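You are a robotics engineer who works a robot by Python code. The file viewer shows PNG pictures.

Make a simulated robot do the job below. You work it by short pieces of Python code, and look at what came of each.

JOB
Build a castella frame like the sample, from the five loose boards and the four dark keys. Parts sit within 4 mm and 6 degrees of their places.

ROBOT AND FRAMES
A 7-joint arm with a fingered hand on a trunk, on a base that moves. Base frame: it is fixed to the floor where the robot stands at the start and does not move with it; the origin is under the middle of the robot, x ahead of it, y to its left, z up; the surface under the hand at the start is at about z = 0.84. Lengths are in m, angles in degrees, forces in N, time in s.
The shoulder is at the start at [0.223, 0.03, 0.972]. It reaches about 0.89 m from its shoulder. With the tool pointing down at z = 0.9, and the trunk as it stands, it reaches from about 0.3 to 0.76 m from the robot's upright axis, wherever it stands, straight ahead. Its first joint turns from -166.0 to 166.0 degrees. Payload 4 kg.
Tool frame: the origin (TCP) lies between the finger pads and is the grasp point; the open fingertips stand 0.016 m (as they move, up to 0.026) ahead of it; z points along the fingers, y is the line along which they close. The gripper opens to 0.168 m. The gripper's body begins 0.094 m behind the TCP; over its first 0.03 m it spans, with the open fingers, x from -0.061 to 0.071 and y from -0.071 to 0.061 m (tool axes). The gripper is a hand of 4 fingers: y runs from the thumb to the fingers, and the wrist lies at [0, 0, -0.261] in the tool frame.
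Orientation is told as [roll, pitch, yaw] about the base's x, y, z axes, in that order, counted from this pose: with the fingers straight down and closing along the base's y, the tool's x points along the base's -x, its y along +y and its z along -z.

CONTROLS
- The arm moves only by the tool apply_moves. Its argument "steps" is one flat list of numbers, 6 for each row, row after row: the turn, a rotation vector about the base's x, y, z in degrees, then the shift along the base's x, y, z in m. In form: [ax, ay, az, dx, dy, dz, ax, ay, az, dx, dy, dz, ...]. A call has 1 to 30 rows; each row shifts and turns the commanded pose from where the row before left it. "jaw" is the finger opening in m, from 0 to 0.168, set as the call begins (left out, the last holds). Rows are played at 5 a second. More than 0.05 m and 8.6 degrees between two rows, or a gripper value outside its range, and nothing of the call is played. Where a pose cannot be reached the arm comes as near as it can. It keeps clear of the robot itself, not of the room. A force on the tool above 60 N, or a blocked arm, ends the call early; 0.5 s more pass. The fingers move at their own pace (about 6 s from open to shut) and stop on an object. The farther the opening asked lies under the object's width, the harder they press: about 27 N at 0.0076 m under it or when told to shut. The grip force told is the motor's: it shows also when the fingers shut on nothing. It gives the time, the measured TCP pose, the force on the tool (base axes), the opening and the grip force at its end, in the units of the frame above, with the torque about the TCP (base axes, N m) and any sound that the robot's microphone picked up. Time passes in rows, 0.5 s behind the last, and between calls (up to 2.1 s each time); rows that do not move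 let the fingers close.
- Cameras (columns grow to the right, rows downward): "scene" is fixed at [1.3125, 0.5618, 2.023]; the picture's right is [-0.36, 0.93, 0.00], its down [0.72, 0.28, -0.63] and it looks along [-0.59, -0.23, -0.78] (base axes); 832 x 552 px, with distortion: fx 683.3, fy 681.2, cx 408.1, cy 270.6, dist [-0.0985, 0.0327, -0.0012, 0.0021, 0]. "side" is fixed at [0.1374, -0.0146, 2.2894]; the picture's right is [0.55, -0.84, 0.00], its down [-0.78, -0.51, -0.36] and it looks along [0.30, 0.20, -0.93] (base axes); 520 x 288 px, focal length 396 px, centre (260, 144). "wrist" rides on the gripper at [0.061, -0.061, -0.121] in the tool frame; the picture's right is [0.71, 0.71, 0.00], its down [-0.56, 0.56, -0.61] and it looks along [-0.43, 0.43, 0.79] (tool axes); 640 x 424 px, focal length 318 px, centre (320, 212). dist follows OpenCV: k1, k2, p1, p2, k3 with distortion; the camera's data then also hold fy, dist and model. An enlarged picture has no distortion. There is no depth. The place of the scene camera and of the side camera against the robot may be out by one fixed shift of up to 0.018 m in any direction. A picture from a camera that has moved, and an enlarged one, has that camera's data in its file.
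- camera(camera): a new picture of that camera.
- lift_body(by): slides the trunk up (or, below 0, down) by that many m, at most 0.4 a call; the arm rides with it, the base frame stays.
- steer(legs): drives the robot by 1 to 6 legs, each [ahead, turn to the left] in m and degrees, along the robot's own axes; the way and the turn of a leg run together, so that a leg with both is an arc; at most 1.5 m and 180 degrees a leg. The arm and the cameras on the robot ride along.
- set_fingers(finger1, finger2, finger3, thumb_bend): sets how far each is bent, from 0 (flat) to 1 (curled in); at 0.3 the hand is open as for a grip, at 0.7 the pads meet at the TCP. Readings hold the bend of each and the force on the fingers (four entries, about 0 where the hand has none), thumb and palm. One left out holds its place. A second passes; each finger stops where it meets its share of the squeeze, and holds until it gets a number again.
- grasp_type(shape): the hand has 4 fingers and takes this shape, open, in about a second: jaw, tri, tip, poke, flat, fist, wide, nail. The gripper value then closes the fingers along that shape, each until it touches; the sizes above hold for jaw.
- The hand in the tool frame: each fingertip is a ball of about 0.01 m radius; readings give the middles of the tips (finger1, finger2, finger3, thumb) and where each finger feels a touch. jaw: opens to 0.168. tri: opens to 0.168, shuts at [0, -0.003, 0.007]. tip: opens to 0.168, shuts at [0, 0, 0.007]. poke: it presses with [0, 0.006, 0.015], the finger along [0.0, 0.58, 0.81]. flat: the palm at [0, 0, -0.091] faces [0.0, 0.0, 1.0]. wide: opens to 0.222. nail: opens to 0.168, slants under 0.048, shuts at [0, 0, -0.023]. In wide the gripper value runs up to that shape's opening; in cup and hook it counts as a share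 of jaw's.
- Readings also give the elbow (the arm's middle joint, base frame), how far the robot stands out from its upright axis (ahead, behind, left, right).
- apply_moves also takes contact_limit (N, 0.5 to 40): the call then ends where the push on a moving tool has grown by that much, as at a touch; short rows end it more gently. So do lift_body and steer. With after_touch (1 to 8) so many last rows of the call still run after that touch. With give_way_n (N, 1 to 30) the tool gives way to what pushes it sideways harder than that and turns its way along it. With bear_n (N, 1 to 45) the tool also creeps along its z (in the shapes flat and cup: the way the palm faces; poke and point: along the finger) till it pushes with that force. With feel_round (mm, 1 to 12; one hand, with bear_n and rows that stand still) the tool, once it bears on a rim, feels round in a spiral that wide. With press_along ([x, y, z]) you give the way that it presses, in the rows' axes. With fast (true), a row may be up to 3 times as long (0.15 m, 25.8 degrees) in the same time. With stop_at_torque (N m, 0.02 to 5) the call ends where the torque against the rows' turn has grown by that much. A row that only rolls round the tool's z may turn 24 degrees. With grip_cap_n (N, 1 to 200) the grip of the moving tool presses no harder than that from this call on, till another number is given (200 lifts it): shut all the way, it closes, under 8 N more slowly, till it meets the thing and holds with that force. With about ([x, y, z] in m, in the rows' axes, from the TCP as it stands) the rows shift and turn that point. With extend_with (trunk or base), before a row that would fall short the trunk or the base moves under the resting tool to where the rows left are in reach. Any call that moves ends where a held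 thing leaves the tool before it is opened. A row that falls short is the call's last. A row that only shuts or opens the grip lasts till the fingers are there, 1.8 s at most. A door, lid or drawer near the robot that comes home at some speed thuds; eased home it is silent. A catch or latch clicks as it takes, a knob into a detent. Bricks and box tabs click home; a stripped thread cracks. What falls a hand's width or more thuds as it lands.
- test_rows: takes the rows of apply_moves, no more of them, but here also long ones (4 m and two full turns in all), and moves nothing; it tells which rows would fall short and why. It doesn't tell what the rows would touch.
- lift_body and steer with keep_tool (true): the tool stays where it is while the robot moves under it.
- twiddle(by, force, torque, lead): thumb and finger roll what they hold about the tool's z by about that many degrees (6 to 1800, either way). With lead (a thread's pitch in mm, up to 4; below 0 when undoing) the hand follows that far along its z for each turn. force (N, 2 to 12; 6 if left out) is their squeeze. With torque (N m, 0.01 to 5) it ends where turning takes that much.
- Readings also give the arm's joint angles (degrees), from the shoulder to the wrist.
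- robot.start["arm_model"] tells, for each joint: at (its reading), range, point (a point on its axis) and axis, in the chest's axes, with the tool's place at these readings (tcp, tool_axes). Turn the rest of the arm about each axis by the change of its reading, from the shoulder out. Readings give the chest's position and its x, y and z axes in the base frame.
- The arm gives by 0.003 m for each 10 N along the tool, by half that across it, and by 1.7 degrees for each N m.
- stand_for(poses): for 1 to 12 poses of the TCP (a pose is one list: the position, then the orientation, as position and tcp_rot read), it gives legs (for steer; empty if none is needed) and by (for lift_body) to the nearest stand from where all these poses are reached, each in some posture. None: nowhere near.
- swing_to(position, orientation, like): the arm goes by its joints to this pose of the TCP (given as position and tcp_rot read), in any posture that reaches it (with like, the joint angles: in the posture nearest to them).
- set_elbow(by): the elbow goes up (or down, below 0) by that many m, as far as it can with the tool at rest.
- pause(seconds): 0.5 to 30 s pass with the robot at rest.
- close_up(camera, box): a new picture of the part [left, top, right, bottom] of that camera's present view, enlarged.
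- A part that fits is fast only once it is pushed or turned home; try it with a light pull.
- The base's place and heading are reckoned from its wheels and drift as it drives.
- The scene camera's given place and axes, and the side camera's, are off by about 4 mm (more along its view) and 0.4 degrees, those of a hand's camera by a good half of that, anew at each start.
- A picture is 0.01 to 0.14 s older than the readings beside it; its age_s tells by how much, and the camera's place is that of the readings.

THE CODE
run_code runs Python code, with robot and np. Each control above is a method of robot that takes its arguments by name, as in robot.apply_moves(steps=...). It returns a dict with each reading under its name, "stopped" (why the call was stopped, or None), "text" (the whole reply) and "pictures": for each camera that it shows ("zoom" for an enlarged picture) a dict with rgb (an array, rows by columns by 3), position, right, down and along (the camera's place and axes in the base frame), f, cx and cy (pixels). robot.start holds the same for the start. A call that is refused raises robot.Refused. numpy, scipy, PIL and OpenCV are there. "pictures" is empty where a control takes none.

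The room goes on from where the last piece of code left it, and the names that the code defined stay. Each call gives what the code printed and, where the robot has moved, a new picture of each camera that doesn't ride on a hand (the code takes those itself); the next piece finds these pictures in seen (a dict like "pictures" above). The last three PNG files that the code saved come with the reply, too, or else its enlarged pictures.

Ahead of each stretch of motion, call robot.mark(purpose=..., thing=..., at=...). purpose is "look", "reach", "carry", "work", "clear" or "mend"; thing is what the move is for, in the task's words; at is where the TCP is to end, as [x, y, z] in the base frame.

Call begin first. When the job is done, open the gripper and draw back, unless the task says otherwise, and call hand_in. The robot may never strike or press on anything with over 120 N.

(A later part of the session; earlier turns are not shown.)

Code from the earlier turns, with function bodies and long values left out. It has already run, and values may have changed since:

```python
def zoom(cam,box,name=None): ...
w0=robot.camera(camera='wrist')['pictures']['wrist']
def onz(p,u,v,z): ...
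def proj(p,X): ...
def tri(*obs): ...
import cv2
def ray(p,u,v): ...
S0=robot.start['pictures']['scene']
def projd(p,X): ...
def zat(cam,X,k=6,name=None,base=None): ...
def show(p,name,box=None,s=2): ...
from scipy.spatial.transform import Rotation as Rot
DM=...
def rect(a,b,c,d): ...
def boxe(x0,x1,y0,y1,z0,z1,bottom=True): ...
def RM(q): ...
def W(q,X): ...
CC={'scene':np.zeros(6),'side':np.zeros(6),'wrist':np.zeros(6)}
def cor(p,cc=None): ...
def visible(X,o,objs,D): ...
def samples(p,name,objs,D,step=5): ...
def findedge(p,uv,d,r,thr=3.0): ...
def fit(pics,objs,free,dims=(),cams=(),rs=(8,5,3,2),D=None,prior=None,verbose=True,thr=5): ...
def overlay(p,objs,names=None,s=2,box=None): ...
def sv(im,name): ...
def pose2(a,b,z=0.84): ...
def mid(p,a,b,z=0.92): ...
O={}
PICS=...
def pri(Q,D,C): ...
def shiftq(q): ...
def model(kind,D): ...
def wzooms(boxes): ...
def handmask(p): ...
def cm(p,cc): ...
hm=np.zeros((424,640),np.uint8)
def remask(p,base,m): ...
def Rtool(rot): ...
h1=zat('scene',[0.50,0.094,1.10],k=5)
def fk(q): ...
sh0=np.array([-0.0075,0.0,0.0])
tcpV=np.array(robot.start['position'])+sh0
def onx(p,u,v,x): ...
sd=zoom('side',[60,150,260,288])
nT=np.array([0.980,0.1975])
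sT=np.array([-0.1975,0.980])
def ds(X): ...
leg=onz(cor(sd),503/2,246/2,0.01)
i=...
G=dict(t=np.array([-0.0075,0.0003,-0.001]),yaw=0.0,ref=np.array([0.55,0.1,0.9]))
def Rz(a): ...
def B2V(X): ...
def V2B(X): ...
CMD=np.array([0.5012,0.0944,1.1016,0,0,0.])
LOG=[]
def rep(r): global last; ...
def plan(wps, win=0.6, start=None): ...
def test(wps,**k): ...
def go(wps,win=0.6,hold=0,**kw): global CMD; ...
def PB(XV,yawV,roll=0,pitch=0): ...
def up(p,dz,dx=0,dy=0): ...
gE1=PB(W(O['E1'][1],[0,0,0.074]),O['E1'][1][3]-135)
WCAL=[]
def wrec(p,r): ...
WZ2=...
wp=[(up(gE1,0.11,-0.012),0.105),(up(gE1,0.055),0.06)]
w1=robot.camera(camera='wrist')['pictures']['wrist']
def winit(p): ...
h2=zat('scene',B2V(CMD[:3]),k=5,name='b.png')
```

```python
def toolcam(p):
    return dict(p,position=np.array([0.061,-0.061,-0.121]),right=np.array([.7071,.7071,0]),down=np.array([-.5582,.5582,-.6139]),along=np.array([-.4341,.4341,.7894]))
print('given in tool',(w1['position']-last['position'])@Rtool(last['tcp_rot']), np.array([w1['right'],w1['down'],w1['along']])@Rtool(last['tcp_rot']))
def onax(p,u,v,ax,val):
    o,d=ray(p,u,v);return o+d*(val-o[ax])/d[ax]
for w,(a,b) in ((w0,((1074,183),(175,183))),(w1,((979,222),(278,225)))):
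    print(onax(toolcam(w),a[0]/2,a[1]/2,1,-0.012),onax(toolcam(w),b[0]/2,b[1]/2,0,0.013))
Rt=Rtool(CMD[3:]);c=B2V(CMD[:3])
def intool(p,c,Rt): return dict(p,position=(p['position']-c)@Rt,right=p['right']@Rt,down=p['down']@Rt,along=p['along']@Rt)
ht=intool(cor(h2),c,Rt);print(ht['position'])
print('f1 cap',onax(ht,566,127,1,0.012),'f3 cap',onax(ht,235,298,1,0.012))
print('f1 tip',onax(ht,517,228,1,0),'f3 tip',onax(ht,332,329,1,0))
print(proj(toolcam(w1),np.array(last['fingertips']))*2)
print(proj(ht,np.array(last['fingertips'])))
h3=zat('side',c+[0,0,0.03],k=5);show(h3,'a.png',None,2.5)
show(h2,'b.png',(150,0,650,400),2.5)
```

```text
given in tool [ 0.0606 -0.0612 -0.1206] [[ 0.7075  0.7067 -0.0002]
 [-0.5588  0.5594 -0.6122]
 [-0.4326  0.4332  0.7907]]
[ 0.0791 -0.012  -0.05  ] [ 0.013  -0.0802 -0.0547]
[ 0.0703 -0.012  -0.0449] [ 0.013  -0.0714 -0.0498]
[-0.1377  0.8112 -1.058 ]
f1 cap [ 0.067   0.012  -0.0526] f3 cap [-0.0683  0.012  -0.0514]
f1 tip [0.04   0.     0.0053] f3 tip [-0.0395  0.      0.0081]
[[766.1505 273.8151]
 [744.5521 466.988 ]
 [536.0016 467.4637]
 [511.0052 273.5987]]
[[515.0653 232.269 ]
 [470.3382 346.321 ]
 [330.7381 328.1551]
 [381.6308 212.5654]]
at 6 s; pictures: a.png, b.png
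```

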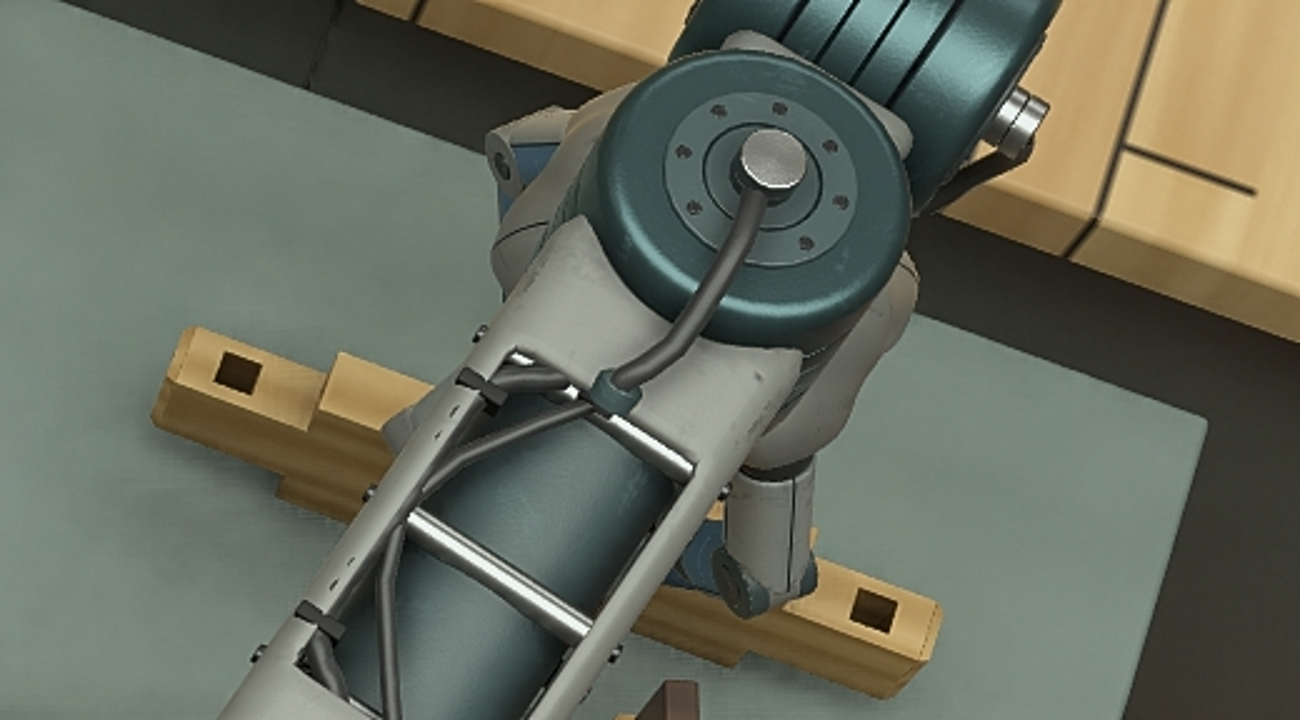

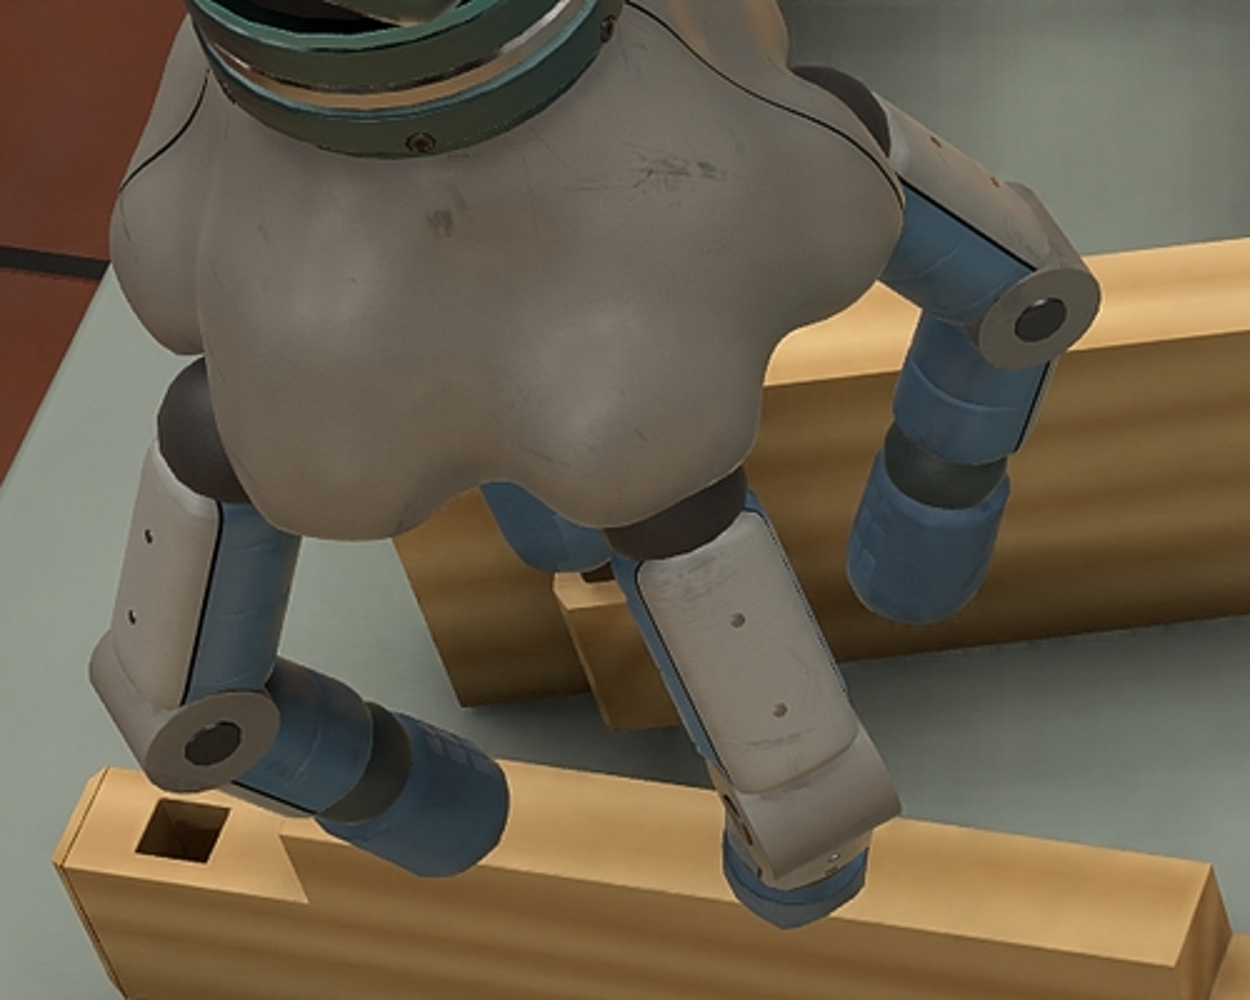

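```python
hm1=np.zeros((424,640),np.uint8)
for poly in [[(0,848),(120,240),(155,150),(300,150),(330,192),(500,192),(558,240),(550,300),(440,340),(360,360),(380,848)],[(1280,848),(1160,240),(1080,145),(960,150),(940,192),(770,192),(712,240),(720,300),(830,340),(900,360),(880,848)],[(0,420),(1280,420),(1280,848),(0,848)]]:
    cv2.fillPoly(hm1,[np.array(poly)//2],1)
WZ3=wzooms([[150,70,330,190],[310,70,490,190],[100,0,270,90]])
for p in WZ3: remask(p,w1,hm1)
winit(w1);c0=CC['wrist'].copy()
def priw(Q,D,C): return (C['wrist'][3:]-c0[3:])/0.2*0.5
fit(WZ3,O,{n:[] for n in ['SL1','SE1','E1','SK0']},cams=['wrist'],rs=(16,8,5,3,2),prior=priw);wrec(WZ3[0],last)
print(CC['wrist'])
sv(np.hstack([overlay(WZ3[0],O,s=1),overlay(WZ3[1],O,s=1)]),'a.png');sv(overlay(WZ3[2],O,s=1.5),'b.png')
for w in WCAL: print('cam - cmd',w['vp']-w['cmd'][:3]-Rtool(w['cmd'][3:])@[0.061,-0.061,-0.121])
FT=wzooms([[200,85,440,285]]);show(FT[0],'c.png',None,2)
```

```text
SL1 [  0.6072   0.003    0.8398 119.13     0.       0.    ] {'wrist': (41, 0.16)}
SE1 [ 0.5934 -0.1478  0.8398 29.1279  0.      0.    ] {'wrist': (27, 0.14)}
E1 [  0.7453  -0.0323   0.8398 100.9917   0.       0.    ] {'wrist': (355, 0.12)}
SK0 [ 0.6866 -0.0959  0.9416 29.1279  0.      0.    ] {'wrist': (117, 1.17)}
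wrist [ 0.0009 -0.005  -0.0012 -0.0575 -0.0343  0.0886]
V-given [-0.0047 -0.     -0.0021] [ 0.0375 -0.0512 -0.0911] given in tool [ 0.0606 -0.0612 -0.1206]
[ 0.0009 -0.005  -0.0012 -0.0575 -0.0343  0.0886]
cam - cmd [-0.0073  0.0018 -0.0017]
cam - cmd [-0.0069  0.0021 -0.002 ]
cam - cmd [-0.0053  0.     -0.0018]
at 6 s; pictures: a.png, b.png, c.png
```

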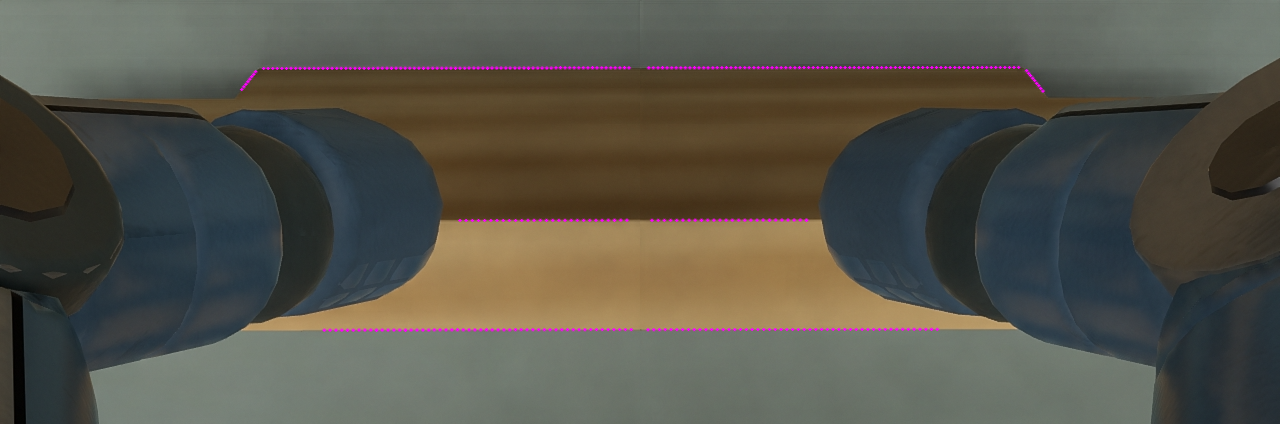

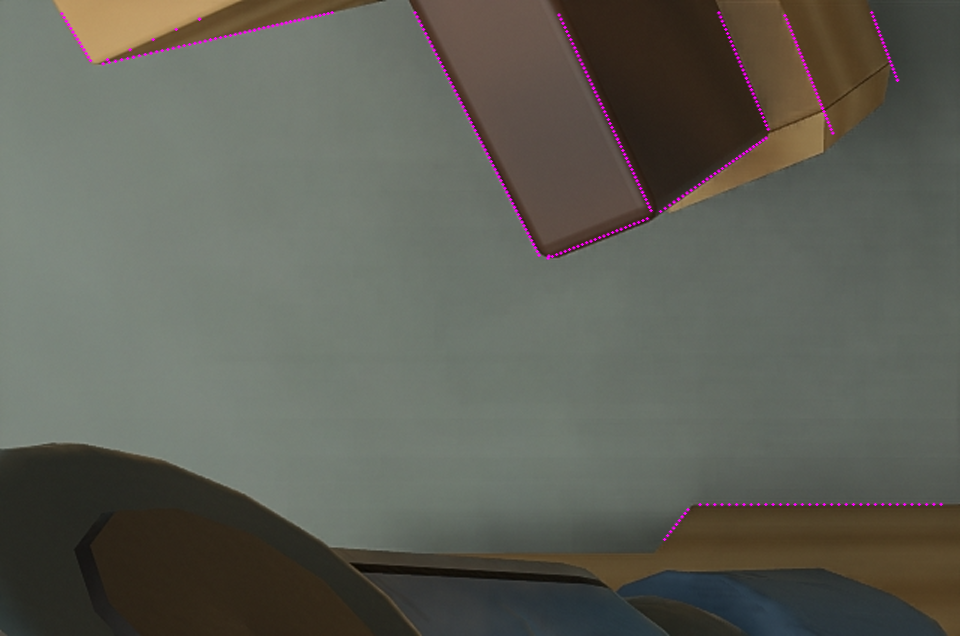

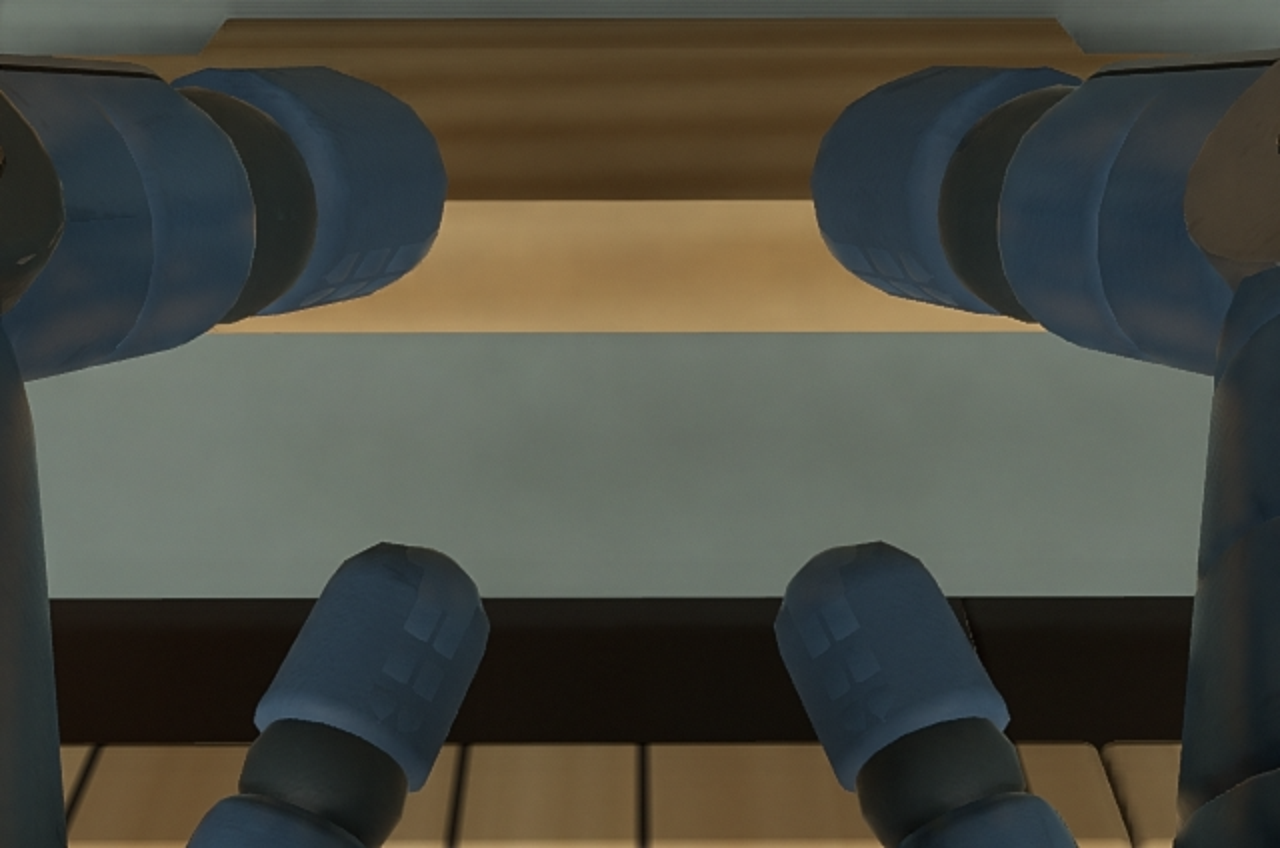

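```python
G['t']=np.array([-0.0082,-0.0011,-0.0005])
GH=0.069
gE1=PB(W(O['E1'][1],[0,0,GH]),O['E1'][1][3]-135)
go([(gE1,0.06)],jaw=0.052)
def grip(jaw,n=1,**k): return rep(robot.apply_moves(steps=[0]*6*n,jaw=jaw,**k))
r=grip(0.0,grip_cap_n=20)
print(r['text'])
def look(names,cams=('scene','side')):
    P=[]
    for n in names:
        k=O[n][0]
        for x in {'L':(-.085,.085),'E':(-.06,.06),'D':(0,),'K':(0,),'R':(0,)}[k]:
            X=W(O[n][1],[x,0,-0.03 if k=='K' else 0.04])
            P+=[zat(c,X) for c in cams]
    return P
def woodmask(p,d=9):
    a=cv2.GaussianBlur(p['rgb'],(0,0),1.0).astype(float)
    wood=(a[...,0]>a[...,2]*1.32+4).astype(np.uint8)
    wood=cv2.morphologyEx(wood,cv2.MORPH_OPEN,np.ones((3,3),np.uint8))
    p['mask']=~(cv2.dilate(wood,np.ones((2*d+1,2*d+1),np.uint8))>0)
O0={n:(k,q.copy()) for n,(k,q) in O.items()}
P=look(['E1']);[woodmask(p) for p in P]
fit(P,O,{'E1':[0,1,2,3,4,5]})
sv(overlay(P[0],O,['E1'],s=1.5),'a.png')
w2=robot.camera(camera='wrist')['pictures']['wrist'];w2['cam']='wrist';show(w2,'b.png')
```

```text
cmd [  0.7535  -0.0312   0.9093   0.       0.     -34.0083] | stopped None
   position [0.7531, -0.0311, 0.9108]
   tcp_rot [0.0, 0.1, -34.0]
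   wrist_force [0.6, 0.6, -0.1]
   ft_torque [-0.01, -0.01, -0.03]
   finger_gap 0.0525
   finger_force 0.0
   finger forces [0.0, 0.1, 0.1, 0.1, 0.1, 0.1]
   fingertips [[0.0344, 0.0005, 0.0064], [-0.0005, 0.0352, 0.006], [-0.035, 0.0003, 0.0064], [-0.0002, -0.0345, 0.0076]]
   joint angles [2.2, 0.4, 58.3, 46.3, -0.1, 75.5, -58.6]
   joints allow a turn about the tool's z of [270.0, -150.0]
   chest position [-0.0002, -0.0001, 1.1024]
cmd [  0.7535  -0.0312   0.9093   0.       0.     -34.0083] | stopped None
   position [0.7531, -0.0311, 0.9104]
   tcp_rot [-0.1, 0.1, -34.0]
   wrist_force [-0.7, 0.6, -0.5]
   mean force [0.1, 0.12, 0.15]
   ft_torque [-0.01, -0.03, 0.0]
   finger_gap 0.0304
   finger_force 19.4
   finger forces [16.7, 18.0, 18.7, 0.0, 19.9, 0.1]
   fingertips [[0.0214, 0.0002, 0.0051], [0.0, 0.0238, 0.0064], [-0.0248, -0.0001, 0.0059], [0.0005, -0.021, 0.0063]]
   touch [[0.0181, 0.0055, 0.0043], [0.0036, 0.0198, 0.006], [-0.0202, -0.0034, 0.0061], [-0.0042, -0.0175, 0.0057]]
   joint angles [2.2, 0.4, 58.3, 46.4, 0.0, 75.4, -58.7]
   joints allow a turn about the tool's z of [270.0, -150.0]
   chest position [-0.0001, -0.0001, 1.1023]
clock: 10.0
position: [0.7531, -0.0311, 0.9104]
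tcp_rot: [-0.1, 0.1, -34.0]
wrist_force: [-0.7, 0.6, -0.5]
mean force: [0.1, 0.12, 0.15]
ft_torque: [-0.01, -0.03, 0.0]
finger_gap: 0.0304
finger_force: 19.4
shape: jaw
bend: [0.64, 0.63, 0.63, 0.63]
finger forces: [16.7, 18.0, 18.7, 0.0, 19.9, 0.1]
fingertips: [[0.0214, 0.0002, 0.0051], [0.0, 0.0238, 0.0064], [-0.0248, -0.0001, 0.0059], [0.0005, -0.021, 0.0063]]
touch: [[0.0181, 0.0055, 0.0043], [0.0036, 0.0198, 0.006], [-0.0202, -0.0034, 0.0061], [-0.0042, -0.0175, 0.0057]]
joint angles: [2.2, 0.4, 58.3, 46.4, 0.0, 75.4, -58.7]
elbow: [0.4681, -0.0194, 1.2086]
joints allow a turn about the tool's z of: [270.0, -150.0]
trunk travel left (down, up): [-0.586, 0.004]
robot x, y, heading: [-0.001, 0.0009, -0.1]
stands out: [0.821, 0.255, 0.267, 0.267]
chest position: [-0.0001, -0.0001, 1.1023]
chest axes: [[1.0, 0.0, -0.0002], [0.0, 1.0, 0.0], [0.0002, 0.0, 1.0]]
E1 [  0.745   -0.0311   0.84   101.6145   0.2739  -0.1263] {'scene': (659, 0.11), 'side': (296, 0.12)}
at 10 s; pictures: scene, side, a.png, b.png
```

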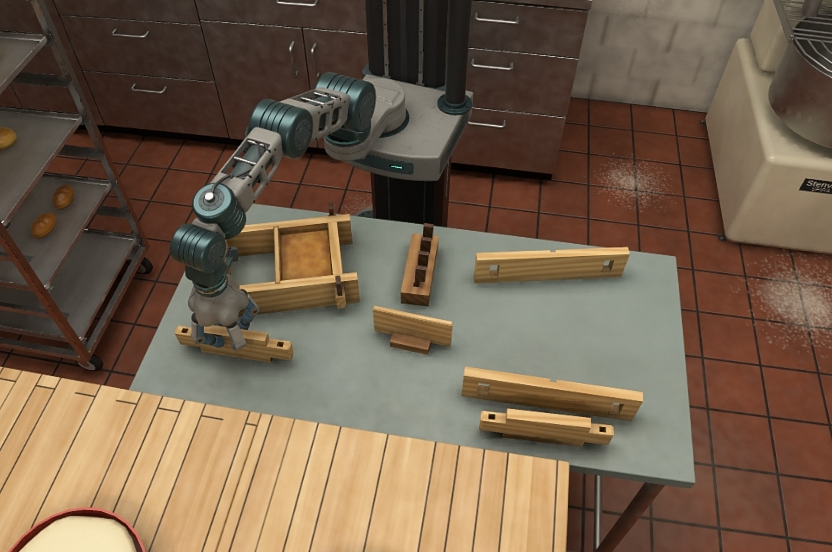

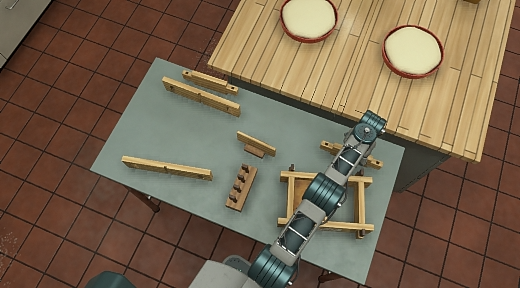

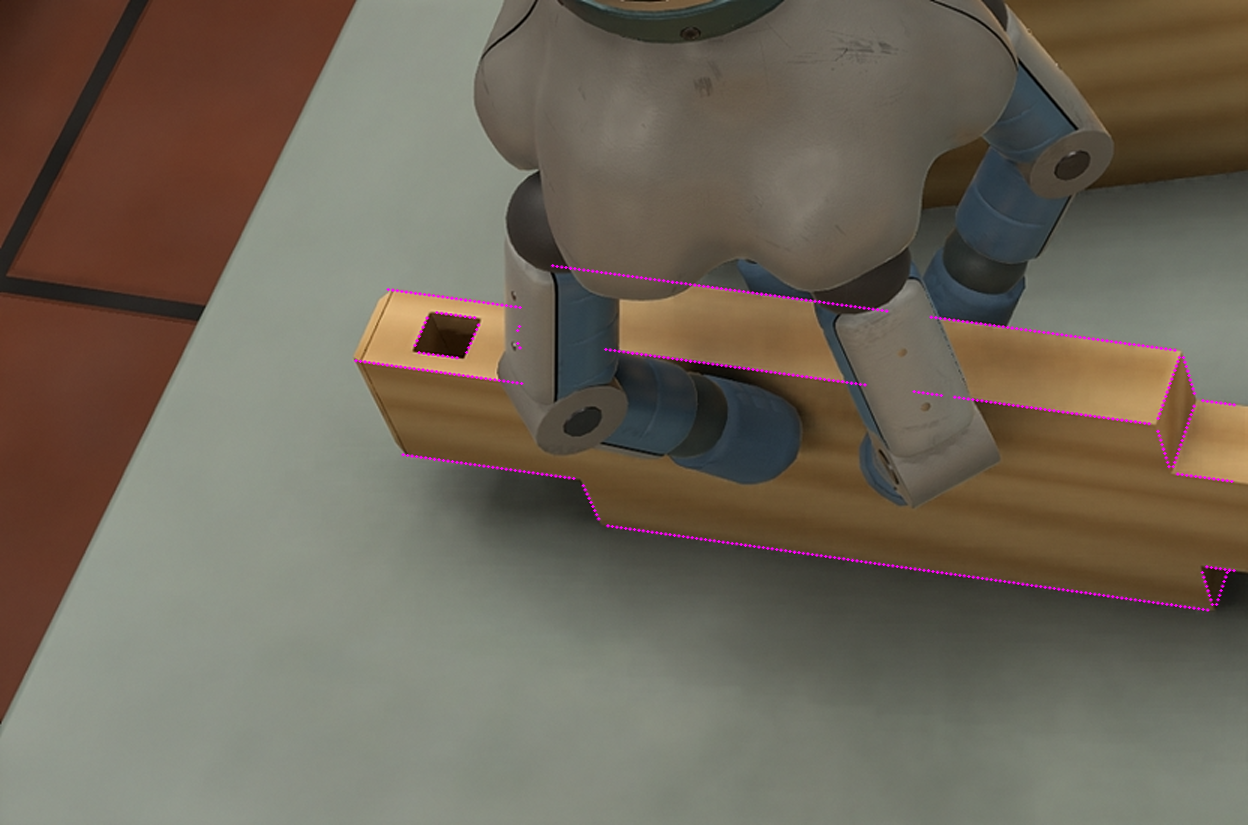

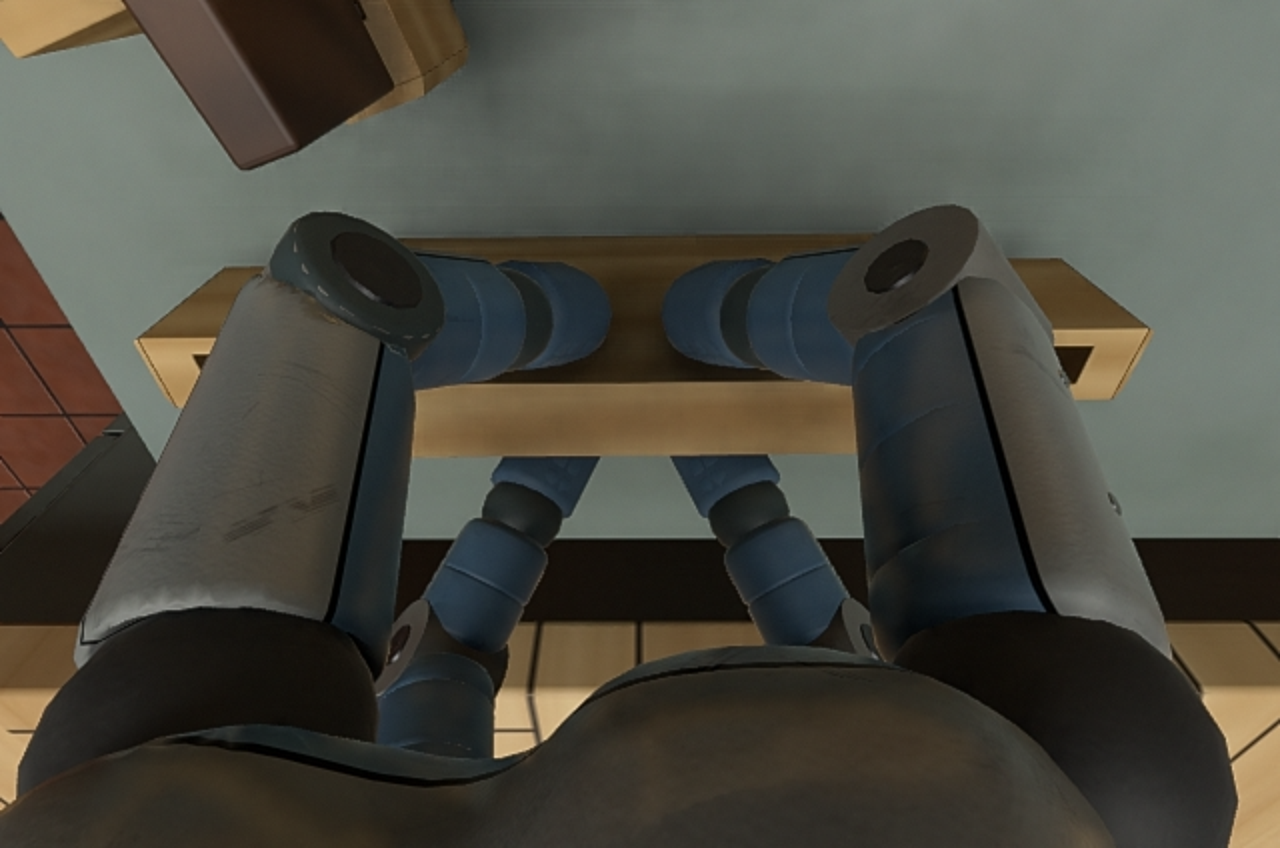

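```python
def TV(cmd=None):
    cmd=CMD if cmd is None else cmd
    return B2V(cmd[:3]),Rz(G['yaw'])@Rot.from_euler('xyz',cmd[3:],degrees=True).as_matrix()
def inhand(n):
    c,R=TV();return (O[n][1][:3]-c)@R,R.T@RM(O[n][1])
def q_from(X,R,yaw0=0):
    e=Rot.from_matrix(R).as_euler('xyz',degrees=True);return np.array([*X,e[2]+360*round((yaw0-e[2])/360),e[0],e[1]])
def predict(n,H):
    c,R=TV();O[n]=(O[n][0],q_from(c+R@H[0],R@H[1]))
def cmd_for(q,H,yaw0=None):
    R=RM(q)@H[1].T;c=q[:3]-R@H[0]
    e=Rot.from_matrix(Rz(-G['yaw'])@R).as_euler('xyz',degrees=True)
    y0=CMD[5] if yaw0 is None else yaw0
    e[2]+=360*round((y0-e[2])/360)
    return np.array([*V2B(c),*e])
HE1=inhand('E1');print(HE1)
def Eslot(s,back=0,dz=0):
    L=O['L1'][1].copy();L[4:]=0;L[2]=DM['zt']
    return np.array([*W(L,[s*0.125,0.0849+back,dz]),L[3]-90,0,0])
tgt=cmd_for(Eslot(-1),HE1,-124);print(tgt)
robot.mark(purpose='carry',thing='first end board',at=tgt[:3].tolist())
wp=[(up(CMD,0.03),0.06),(up(CMD,0.105,-0.008),0.12),(up(CMD,0.135,-0.035),0.12),([0.5175,-0.064,1.05,0,0,-135.6],0.15,40)]
test(wp)
r=go(wp)
predict('E1',HE1)
P=look(['E1']);[woodmask(p) for p in P]
print(O['E1'][1]);fit(P,O,{'E1':[0,1,2,3,4,5]},rs=(12,8,5,3,2))
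print(inhand('E1'))
w=robot.camera(camera='wrist')['pictures']['wrist'];show(w,'a.png',None,1.5)
```

```text
(array([-0.0009,  0.0009, -0.0688]), array([[-0.7147, -0.6994,  0.0049],
       [ 0.6994, -0.7148,  0.0019],
       [ 0.0022,  0.0048,  1.    ]]))
[   0.5817    0.4496    0.9091    0.1074   -0.2818 -124.8369]
24 every row is in reach
cmd [   0.5175   -0.064     1.05      0.        0.     -135.6   ] | stopped None
   position [0.5167, -0.0639, 1.0492]
   tcp_rot [-0.2, 0.0, -135.4]
   wrist_force [0.1, 0.2, -0.9]
   ft_torque [0.05, 0.02, 0.05]
   finger_gap 0.0306
   finger_force 19.9
   finger forces [17.4, 18.6, 19.4, 0.0, 20.6, 0.0]
   fingertips [[0.0214, 0.0002, 0.0051], [0.0, 0.0238, 0.0064], [-0.0243, -0.0005, 0.0056], [0.0005, -0.021, 0.0063]]
   touch [[0.0181, 0.0045, 0.0049], [0.0038, 0.02, 0.0058], [-0.0201, -0.0044, 0.0064], [-0.0041, -0.017, 0.006]]
   joint angles [-11.0, 29.2, -2.2, 110.0, -0.4, 72.4, 27.5]
   joints allow a turn about the tool's z of [150.0, -220.0]
   chest position [-0.0002, -0.0, 1.1019]
[ 0.5105 -0.0651  0.9807  0.0228  0.2739 -0.1263]
E1 [ 0.509  -0.0667  0.9807  0.0825  0.1668  0.0269] {'scene': (523, 0.1), 'side': (71, 0.12)}
(array([ 0.0013,  0.001 , -0.0688]), array([[-0.7155, -0.6986,  0.0017],
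       [ 0.6986, -0.7155,  0.0024],
       [-0.0005,  0.0029,  1.    ]]))
at 15 s; pictures: scene, side, a.png
```

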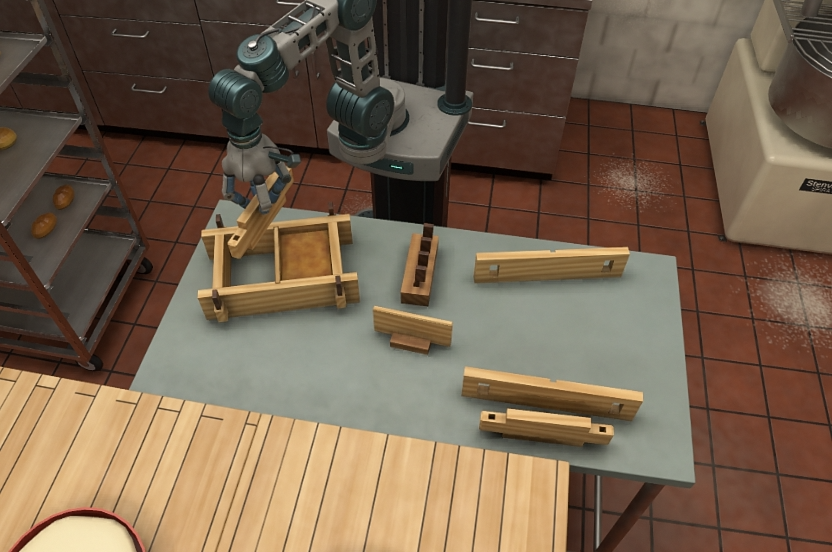

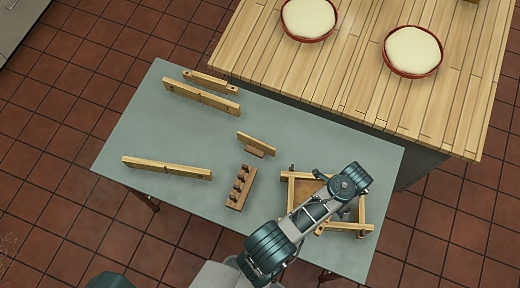

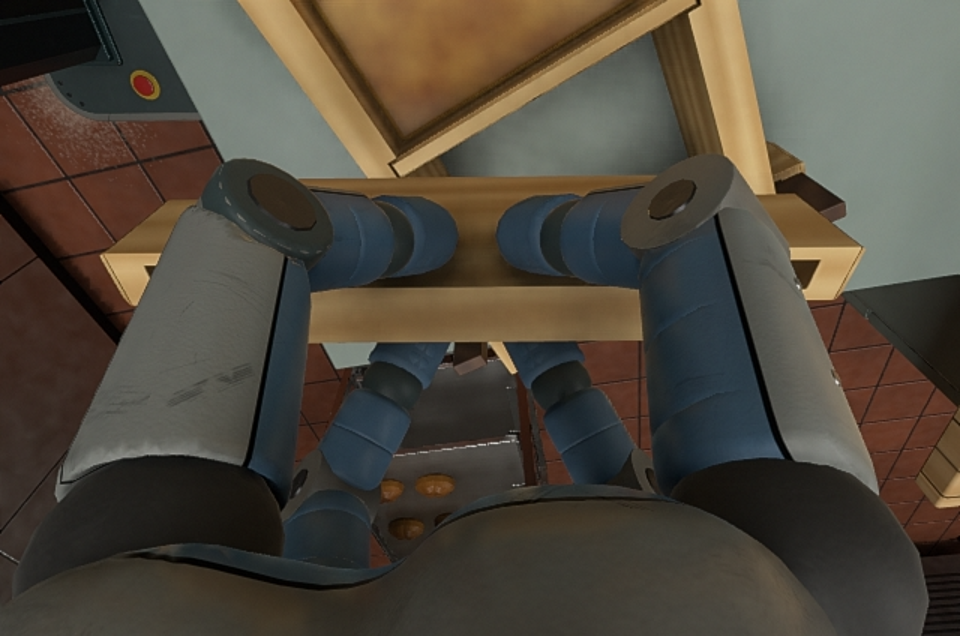

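```python
G['t']=np.array([-0.0096,-0.0013,-0.0005])
HE1=inhand('E1');print(HE1[0])
b0=np.array(last['robot x, y, heading']);pre=dict(last)
r=robot.steer(legs=[[0,101.4],[0.30,0],[0.1414,-90]])
print(r['text'])
b1=np.array(r['robot x, y, heading'])
d=b1[2]-b0[2]
CMD[:3]=Rz(d)@(CMD[:3]-[b0[0],b0[1],0])+[b1[0],b1[1],0];CMD[5]+=d
rep(r)
predict('E1',HE1);print(O['E1'][1])
p=zat('scene',W(O['E1'][1],[0,0,0.0]),k=3);sv(overlay(p,O,s=1.5),'a.png')
p2=zat('side',W(O['E1'][1],[0,0,0.0]),k=3);sv(overlay(p2,O,s=2),'b.png')
```

```text
[ 0.0002  0.0018 -0.0688]
clock: 26.1
position: [0.5451, 0.4221, 1.0514]
tcp_rot: [-0.2, -0.1, -126.4]
wrist_force: [-0.5, 0.2, -1.7]
ft_torque: [0.0, -0.03, 0.0]
finger_gap: 0.0302
finger_force: 20.4
shape: jaw
bend: [0.64, 0.63, 0.63, 0.63]
finger forces: [17.2, 17.5, 19.7, 0.0, 20.1, 0.1]
fingertips: [[0.0214, 0.0002, 0.0051], [0.0, 0.0238, 0.0064], [-0.0243, -0.0005, 0.0056], [0.0003, -0.0216, 0.0058]]
touch: [[0.0175, 0.0051, 0.0044], [0.0041, 0.02, 0.0057], [-0.0204, -0.0043, 0.0065], [-0.0051, -0.0169, 0.0056]]
joint angles: [-11.0, 29.2, -2.2, 110.0, -0.2, 72.5, 27.8]
elbow: [0.2649, 0.462, 1.3691]
trunk travel left (down, up): [-0.585, 0.005]
robot x, y, heading: [0.0254, 0.3963, 9.7]
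stands out: [0.576, 0.259, 0.267, 0.267]
chest position: [0.0265, 0.3997, 1.1011]
chest axes: [[0.9862, 0.1658, -0.0001], [-0.1658, 0.9862, -0.0001], [0.0001, 0.0001, 1.0]]
cmd [   0.5474    0.4206    1.05      0.        0.     -125.8   ] | stopped None
   position [0.5451, 0.4221, 1.0514]
   tcp_rot [-0.2, -0.1, -126.4]
   wrist_force [-0.5, 0.2, -1.7]
   ft_torque [0.0, -0.03, 0.0]
   finger_gap 0.0302
   finger_force 20.4
   finger forces [17.2, 17.5, 19.7, 0.0, 20.1, 0.1]
   fingertips [[0.0214, 0.0002, 0.0051], [0.0, 0.0238, 0.0064], [-0.0243, -0.0005, 0.0056], [0.0003, -0.0216, 0.0058]]
   touch [[0.0175, 0.0051, 0.0044], [0.0041, 0.02, 0.0057], [-0.0204, -0.0043, 0.0065], [-0.0051, -0.0169, 0.0056]]
   joint angles [-11.0, 29.2, -2.2, 110.0, -0.2, 72.5, 27.8]
   chest position [0.0265, 0.3997, 1.1011]
[0.5391 0.4181 0.9807 9.8825 0.1668 0.0269]
at 26 s; pictures: scene, side, a.png, b.png
```

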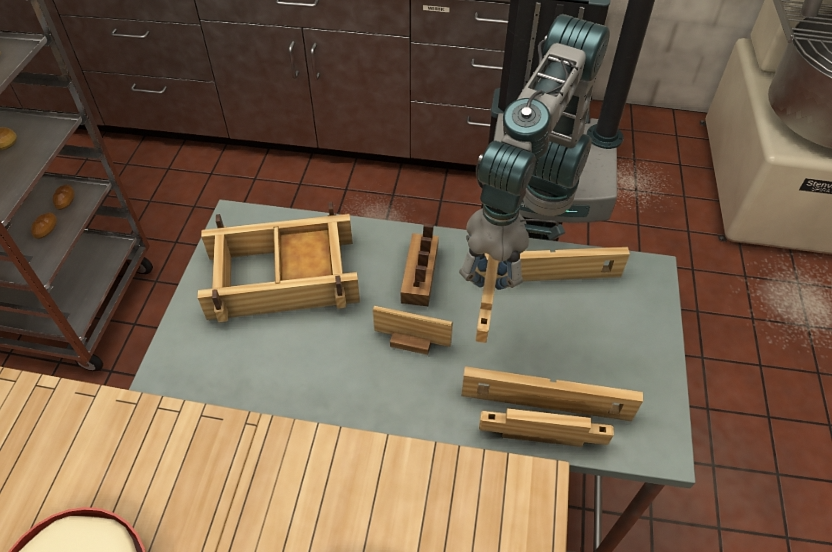

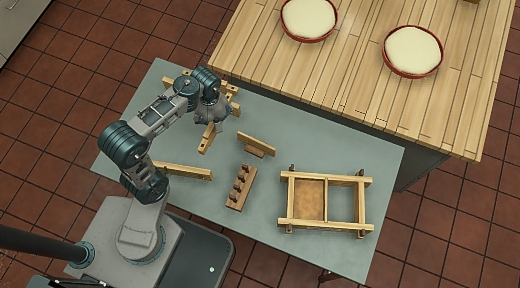

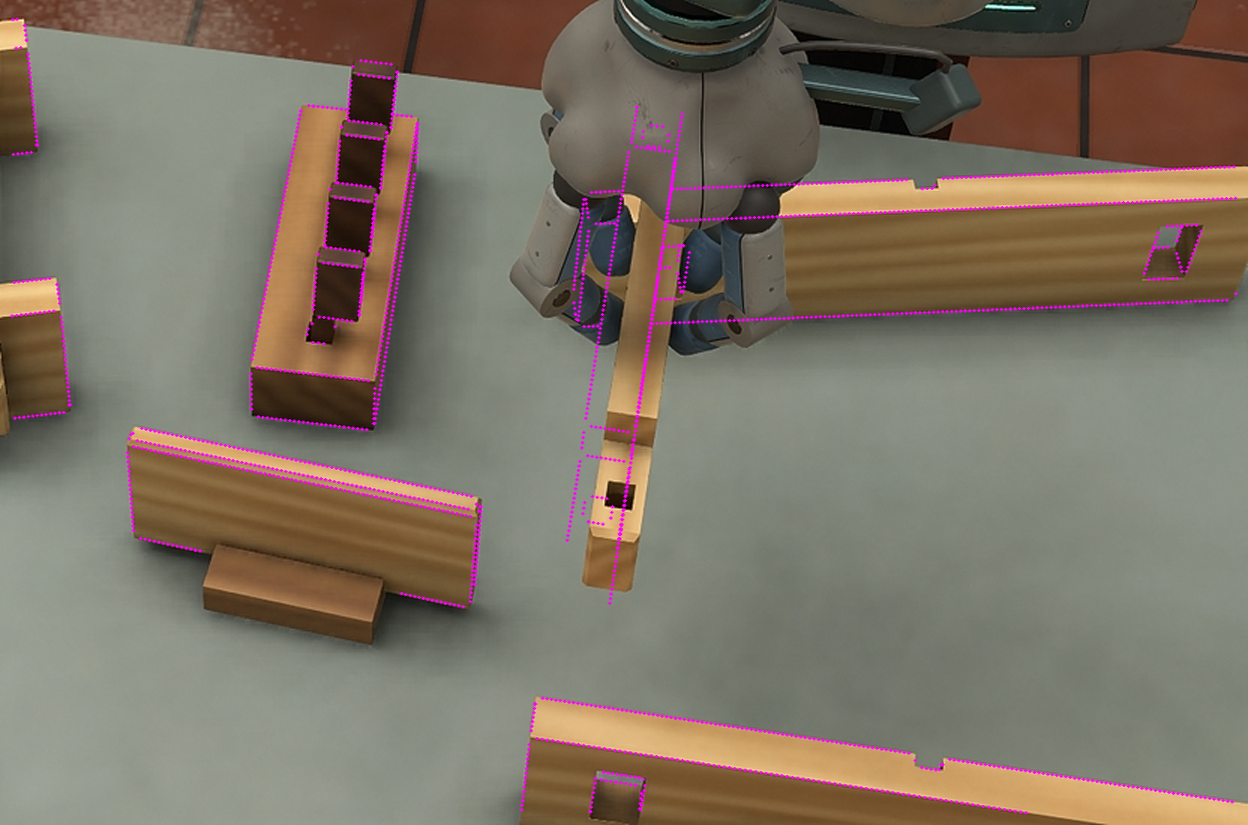

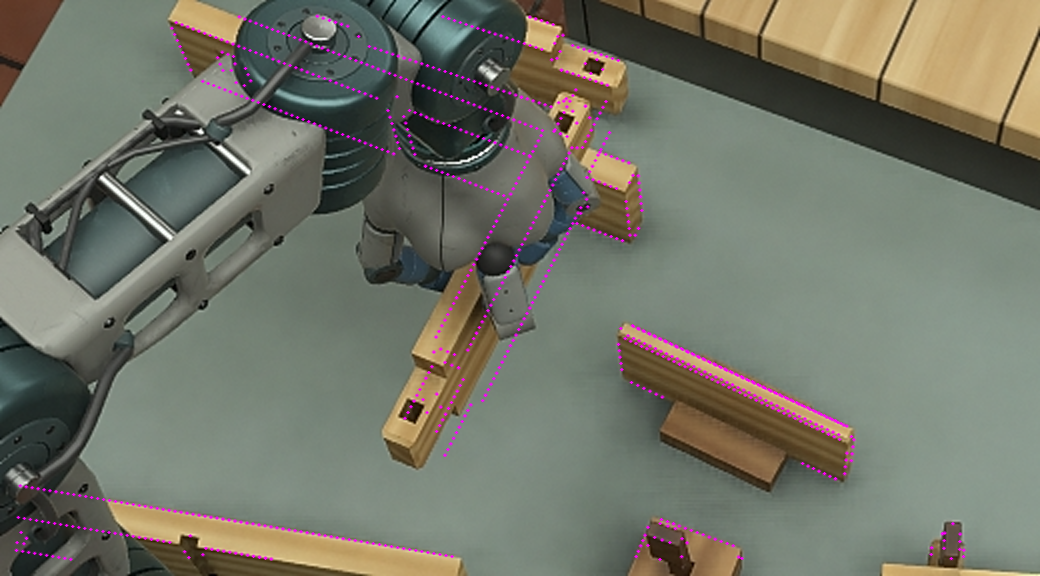

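```python
X,e=tri((cor(p),619/1.5,494/1.5),(cor(p2),565/2,122/2));print(X,e)
q=O['E1'][1];q[:3]+=X-W(q,[0.1,0,0.06])
P=look(['E1']);[woodmask(p_) for p_ in P]
fit(P,O,{'E1':[0,1,2,3,4,5]},rs=(10,6,4,2,2))
CMD[:3]=Rz(9.54)@np.array([0.5175,-0.064,1.05])+[0.0265,0.3997,0];CMD[5]=-135.6+9.54
G['yaw']=O['E1'][1][3]-0.0825-9.54;G['ref']=CMD[:3].copy()
c,R=TV();G['t']=G['t']+O['E1'][1][:3]-(c+R@HE1[0]);print(G)
HE1=inhand('E1');print(HE1)
print('robot at',ds(B2V(last['chest position'])))
pre1=cmd_for(Eslot(-1,0.054,0.002),HE1);print(pre1)
wp=[(up(pre1,0.095),0.1),(up(pre1,0.015),0.1),(pre1,0.04)];test(wp)
for X,y in [(W(O['E2'][1],[0,0,0.069]),-122),(W(O['E2'][1],[0,0,0.18]),-122),(W(O['L1'][1],[0.125,-0.021,0.18]),-124),(W(O['L2'][1],[0,0,0.069]),-201),(W(O['L2'][1],[0,0,0.19]),-201),(O['K0'][1][:3],-122),(O['K0'][1][:3],-32)]:
    T=PB(X,y);print(T,robot.test_rows(steps=[0,0,T[5]-CMD[5],*(T[:3]-CMD[:3])])['text'].split('\n')[0])
```

```text
[0.628  0.4404 1.041 ] [0.0004, 0.0004]
E1 [ 0.5285  0.4242  0.981   9.7827 -0.0255  0.4468] {'scene': (317, 0.21), 'side': (186, 0.14)}
{'t': array([-0.0203,  0.003 , -0.0003]), 'yaw': np.float64(0.16017413661276692), 'ref': array([0.5475, 0.4224, 1.05  ])}
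(array([ 0.0002,  0.0018, -0.0688]), array([[-0.7155, -0.6986, -0.0059],
       [ 0.6986, -0.7155,  0.0051],
       [-0.0078, -0.0004,  1.    ]]))
robot at [-0.2184  0.392 ]
[   0.54      0.4363    0.9108    0.2939    0.3375 -125.0555]
12 every row is in reach
[   0.7265    0.5931    0.9091    0.        0.     -122.1602] every row is in reach
[   0.7265    0.5931    1.0201    0.        0.     -122.1602] every row is in reach
[   0.653     0.7104    1.0201    0.        0.     -124.1602] every row is in reach
[   0.3437    0.5117    0.9091    0.        0.     -201.1602] every row is in reach
[   0.3437    0.5117    1.0301    0.        0.     -201.1602] every row is in reach
[   0.3771    0.2407    0.9394    0.        0.     -122.1602] every row is in reach
[  0.3771   0.2407   0.9394   0.       0.     -32.1602] every row is in reach
at 26 s; pictures: scene, side, 111_zoom.png, 112_zoom.png, 113_zoom.png
```

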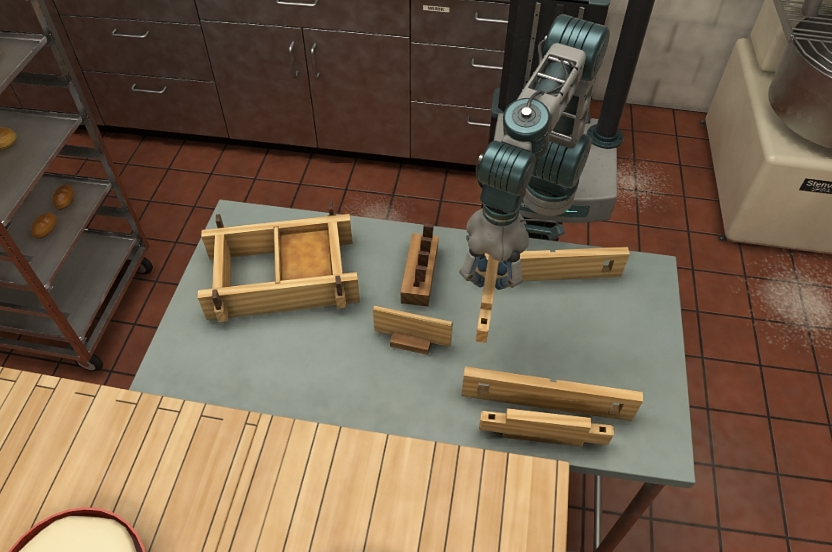

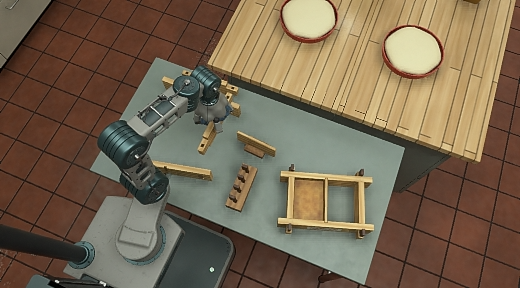

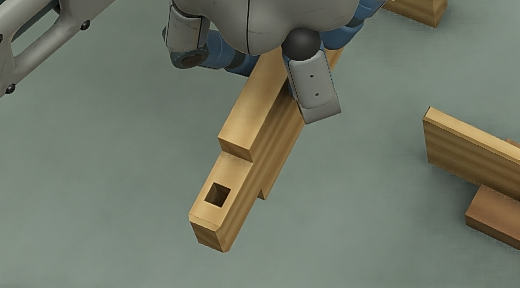

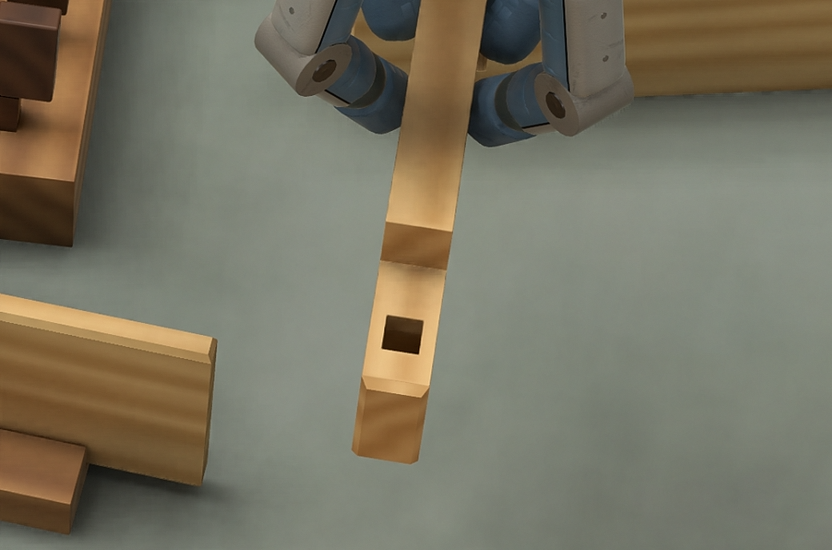

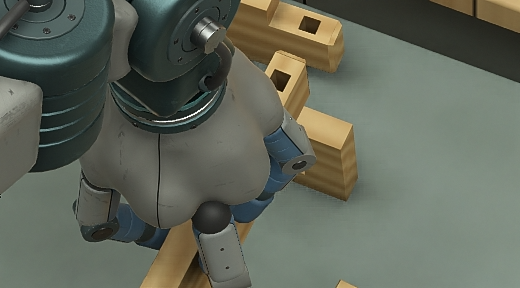

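```python
_model2=model
DM.update(tl=0.0435,cl=0.004,cw=0.0025)
def model(kind,D):
    E,B=_model2(kind,D)
    if kind=='E':
        g=type('g',(),D);X=[]
        for s in (-1,1):
            x=s*(g.Le/2+g.tl+g.cl);t=g.Te/2-g.cw
            X+=rect((x,-t,g.tz0+g.cw),(x,t,g.tz0+g.cw),(x,t,g.tz1-g.cw),(x,-t,g.tz1-g.cw))
        E=np.vstack([E,X]);a=g.Le/2+g.tl
        B=np.array([B[0],(-a,a,-g.Te/2,g.Te/2,g.tz0,g.tz1),(-a-g.cl,a+g.cl,-t,t,g.tz0+g.cw,g.tz1-g.cw)])
    return E,B
fit(PICS[8:16],O0,{'E1':[],'E2':[]},dims=['cl','cw'],rs=(4,2,2))
HE1=(HE1[0],np.array([[-0.7155,-0.6986,0.0017],[0.6986,-0.7155,0.0024],[-0.0005,0.0029,1.]]))
pre1=cmd_for(Eslot(-1,0.054,0.002),HE1)
r=go([(up(pre1,0.095),0.1),(up(pre1,0.015),0.1),(pre1,0.04)])
def rel(n,ref='L1'):
    q=O[n][1];L=O[ref][1];return q_from((q[:3]-L[:3])@RM(L),RM(L).T@RM(q))
def meas(names,free=None,rs=(8,5,3,2),extra=()):
    P=look(names);[woodmask(p_) for p_ in P]
    fit(P+list(extra),O,free or {n:[0,1,2,3,4,5] for n in names},rs=rs);return P
predict('E1',HE1)
P=meas(['E1','L1'],{'E1':[0,1,2,3,4,5],'L1':[0,1,3]})
print('rel',rel('E1'));print('tenon',(W(O['E1'][1],[[0.12,0,0.04],[0.075,0,0.04],[-0.12,0,0.04]])-O['L1'][1][:3])@RM(O['L1'][1]))
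sv(overlay(P[2],O,['E1','L1'],s=1.5),'a.png');sv(overlay(P[3],O,['E1','L1'],s=2),'b.png')
w=robot.camera(camera='wrist')['pictures']['wrist'];show(w,'c.png',None,1.5)
```

```text
E1 [  0.7453  -0.0323   0.8398 100.9917   0.       0.    ] {'scene': (876, 0.13), 'side': (510, 0.06)}
E2 [  0.7057   0.5967   0.8398 103.0158   0.       0.    ] {'scene': (906, 0.09), 'side': (463, 0.09)}
{'cl': np.float64(1.91), 'cw': np.float64(2.06)}
cmd [   0.5405    0.4366    0.9108    0.1382   -0.0965 -125.0586] | stopped None
   position [0.5392, 0.4357, 0.9115]
   tcp_rot [-0.4, -0.1, -125.3]
   wrist_force [-0.9, -0.9, -1.5]
   ft_torque [-0.02, 0.02, 0.04]
   finger_gap 0.0303
   finger_force 20.2
   finger forces [17.6, 18.0, 20.7, 0.1, 21.1, 0.1]
   fingertips [[0.0214, 0.0002, 0.0051], [0.0, 0.0238, 0.0064], [-0.0243, -0.0005, 0.0056], [0.0003, -0.0216, 0.0058]]
   touch [[0.0187, 0.0046, 0.0047], [0.0043, 0.019, 0.0057], [-0.0202, -0.0042, 0.0063], [-0.0041, -0.0171, 0.0059]]
   joint angles [-13.0, 29.7, 9.7, 126.4, 0.0, 44.2, 28.1]
   joints allow a turn about the tool's z of [150.0, -220.0]
   chest position [0.0265, 0.3997, 1.1011]
E1 [ 0.5218  0.4394  0.841  10.5147  0.5605 -0.0786] {'scene': (548, 0.26), 'side': (214, 0.3)}
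L1 [  0.6346   0.587    0.8398 100.7553   0.       0.    ] {'scene': (1167, 0.15), 'side': (430, 0.1)}
rel [ -0.1239   0.1383   0.0012 -90.2406   0.5605  -0.0786]
tenon [[-0.1248  0.0184  0.0414]
 [-0.1246  0.0634  0.0413]
 [-0.1238  0.2583  0.0411]]
at 29 s; pictures: scene, side, a.png, b.png, c.png
```

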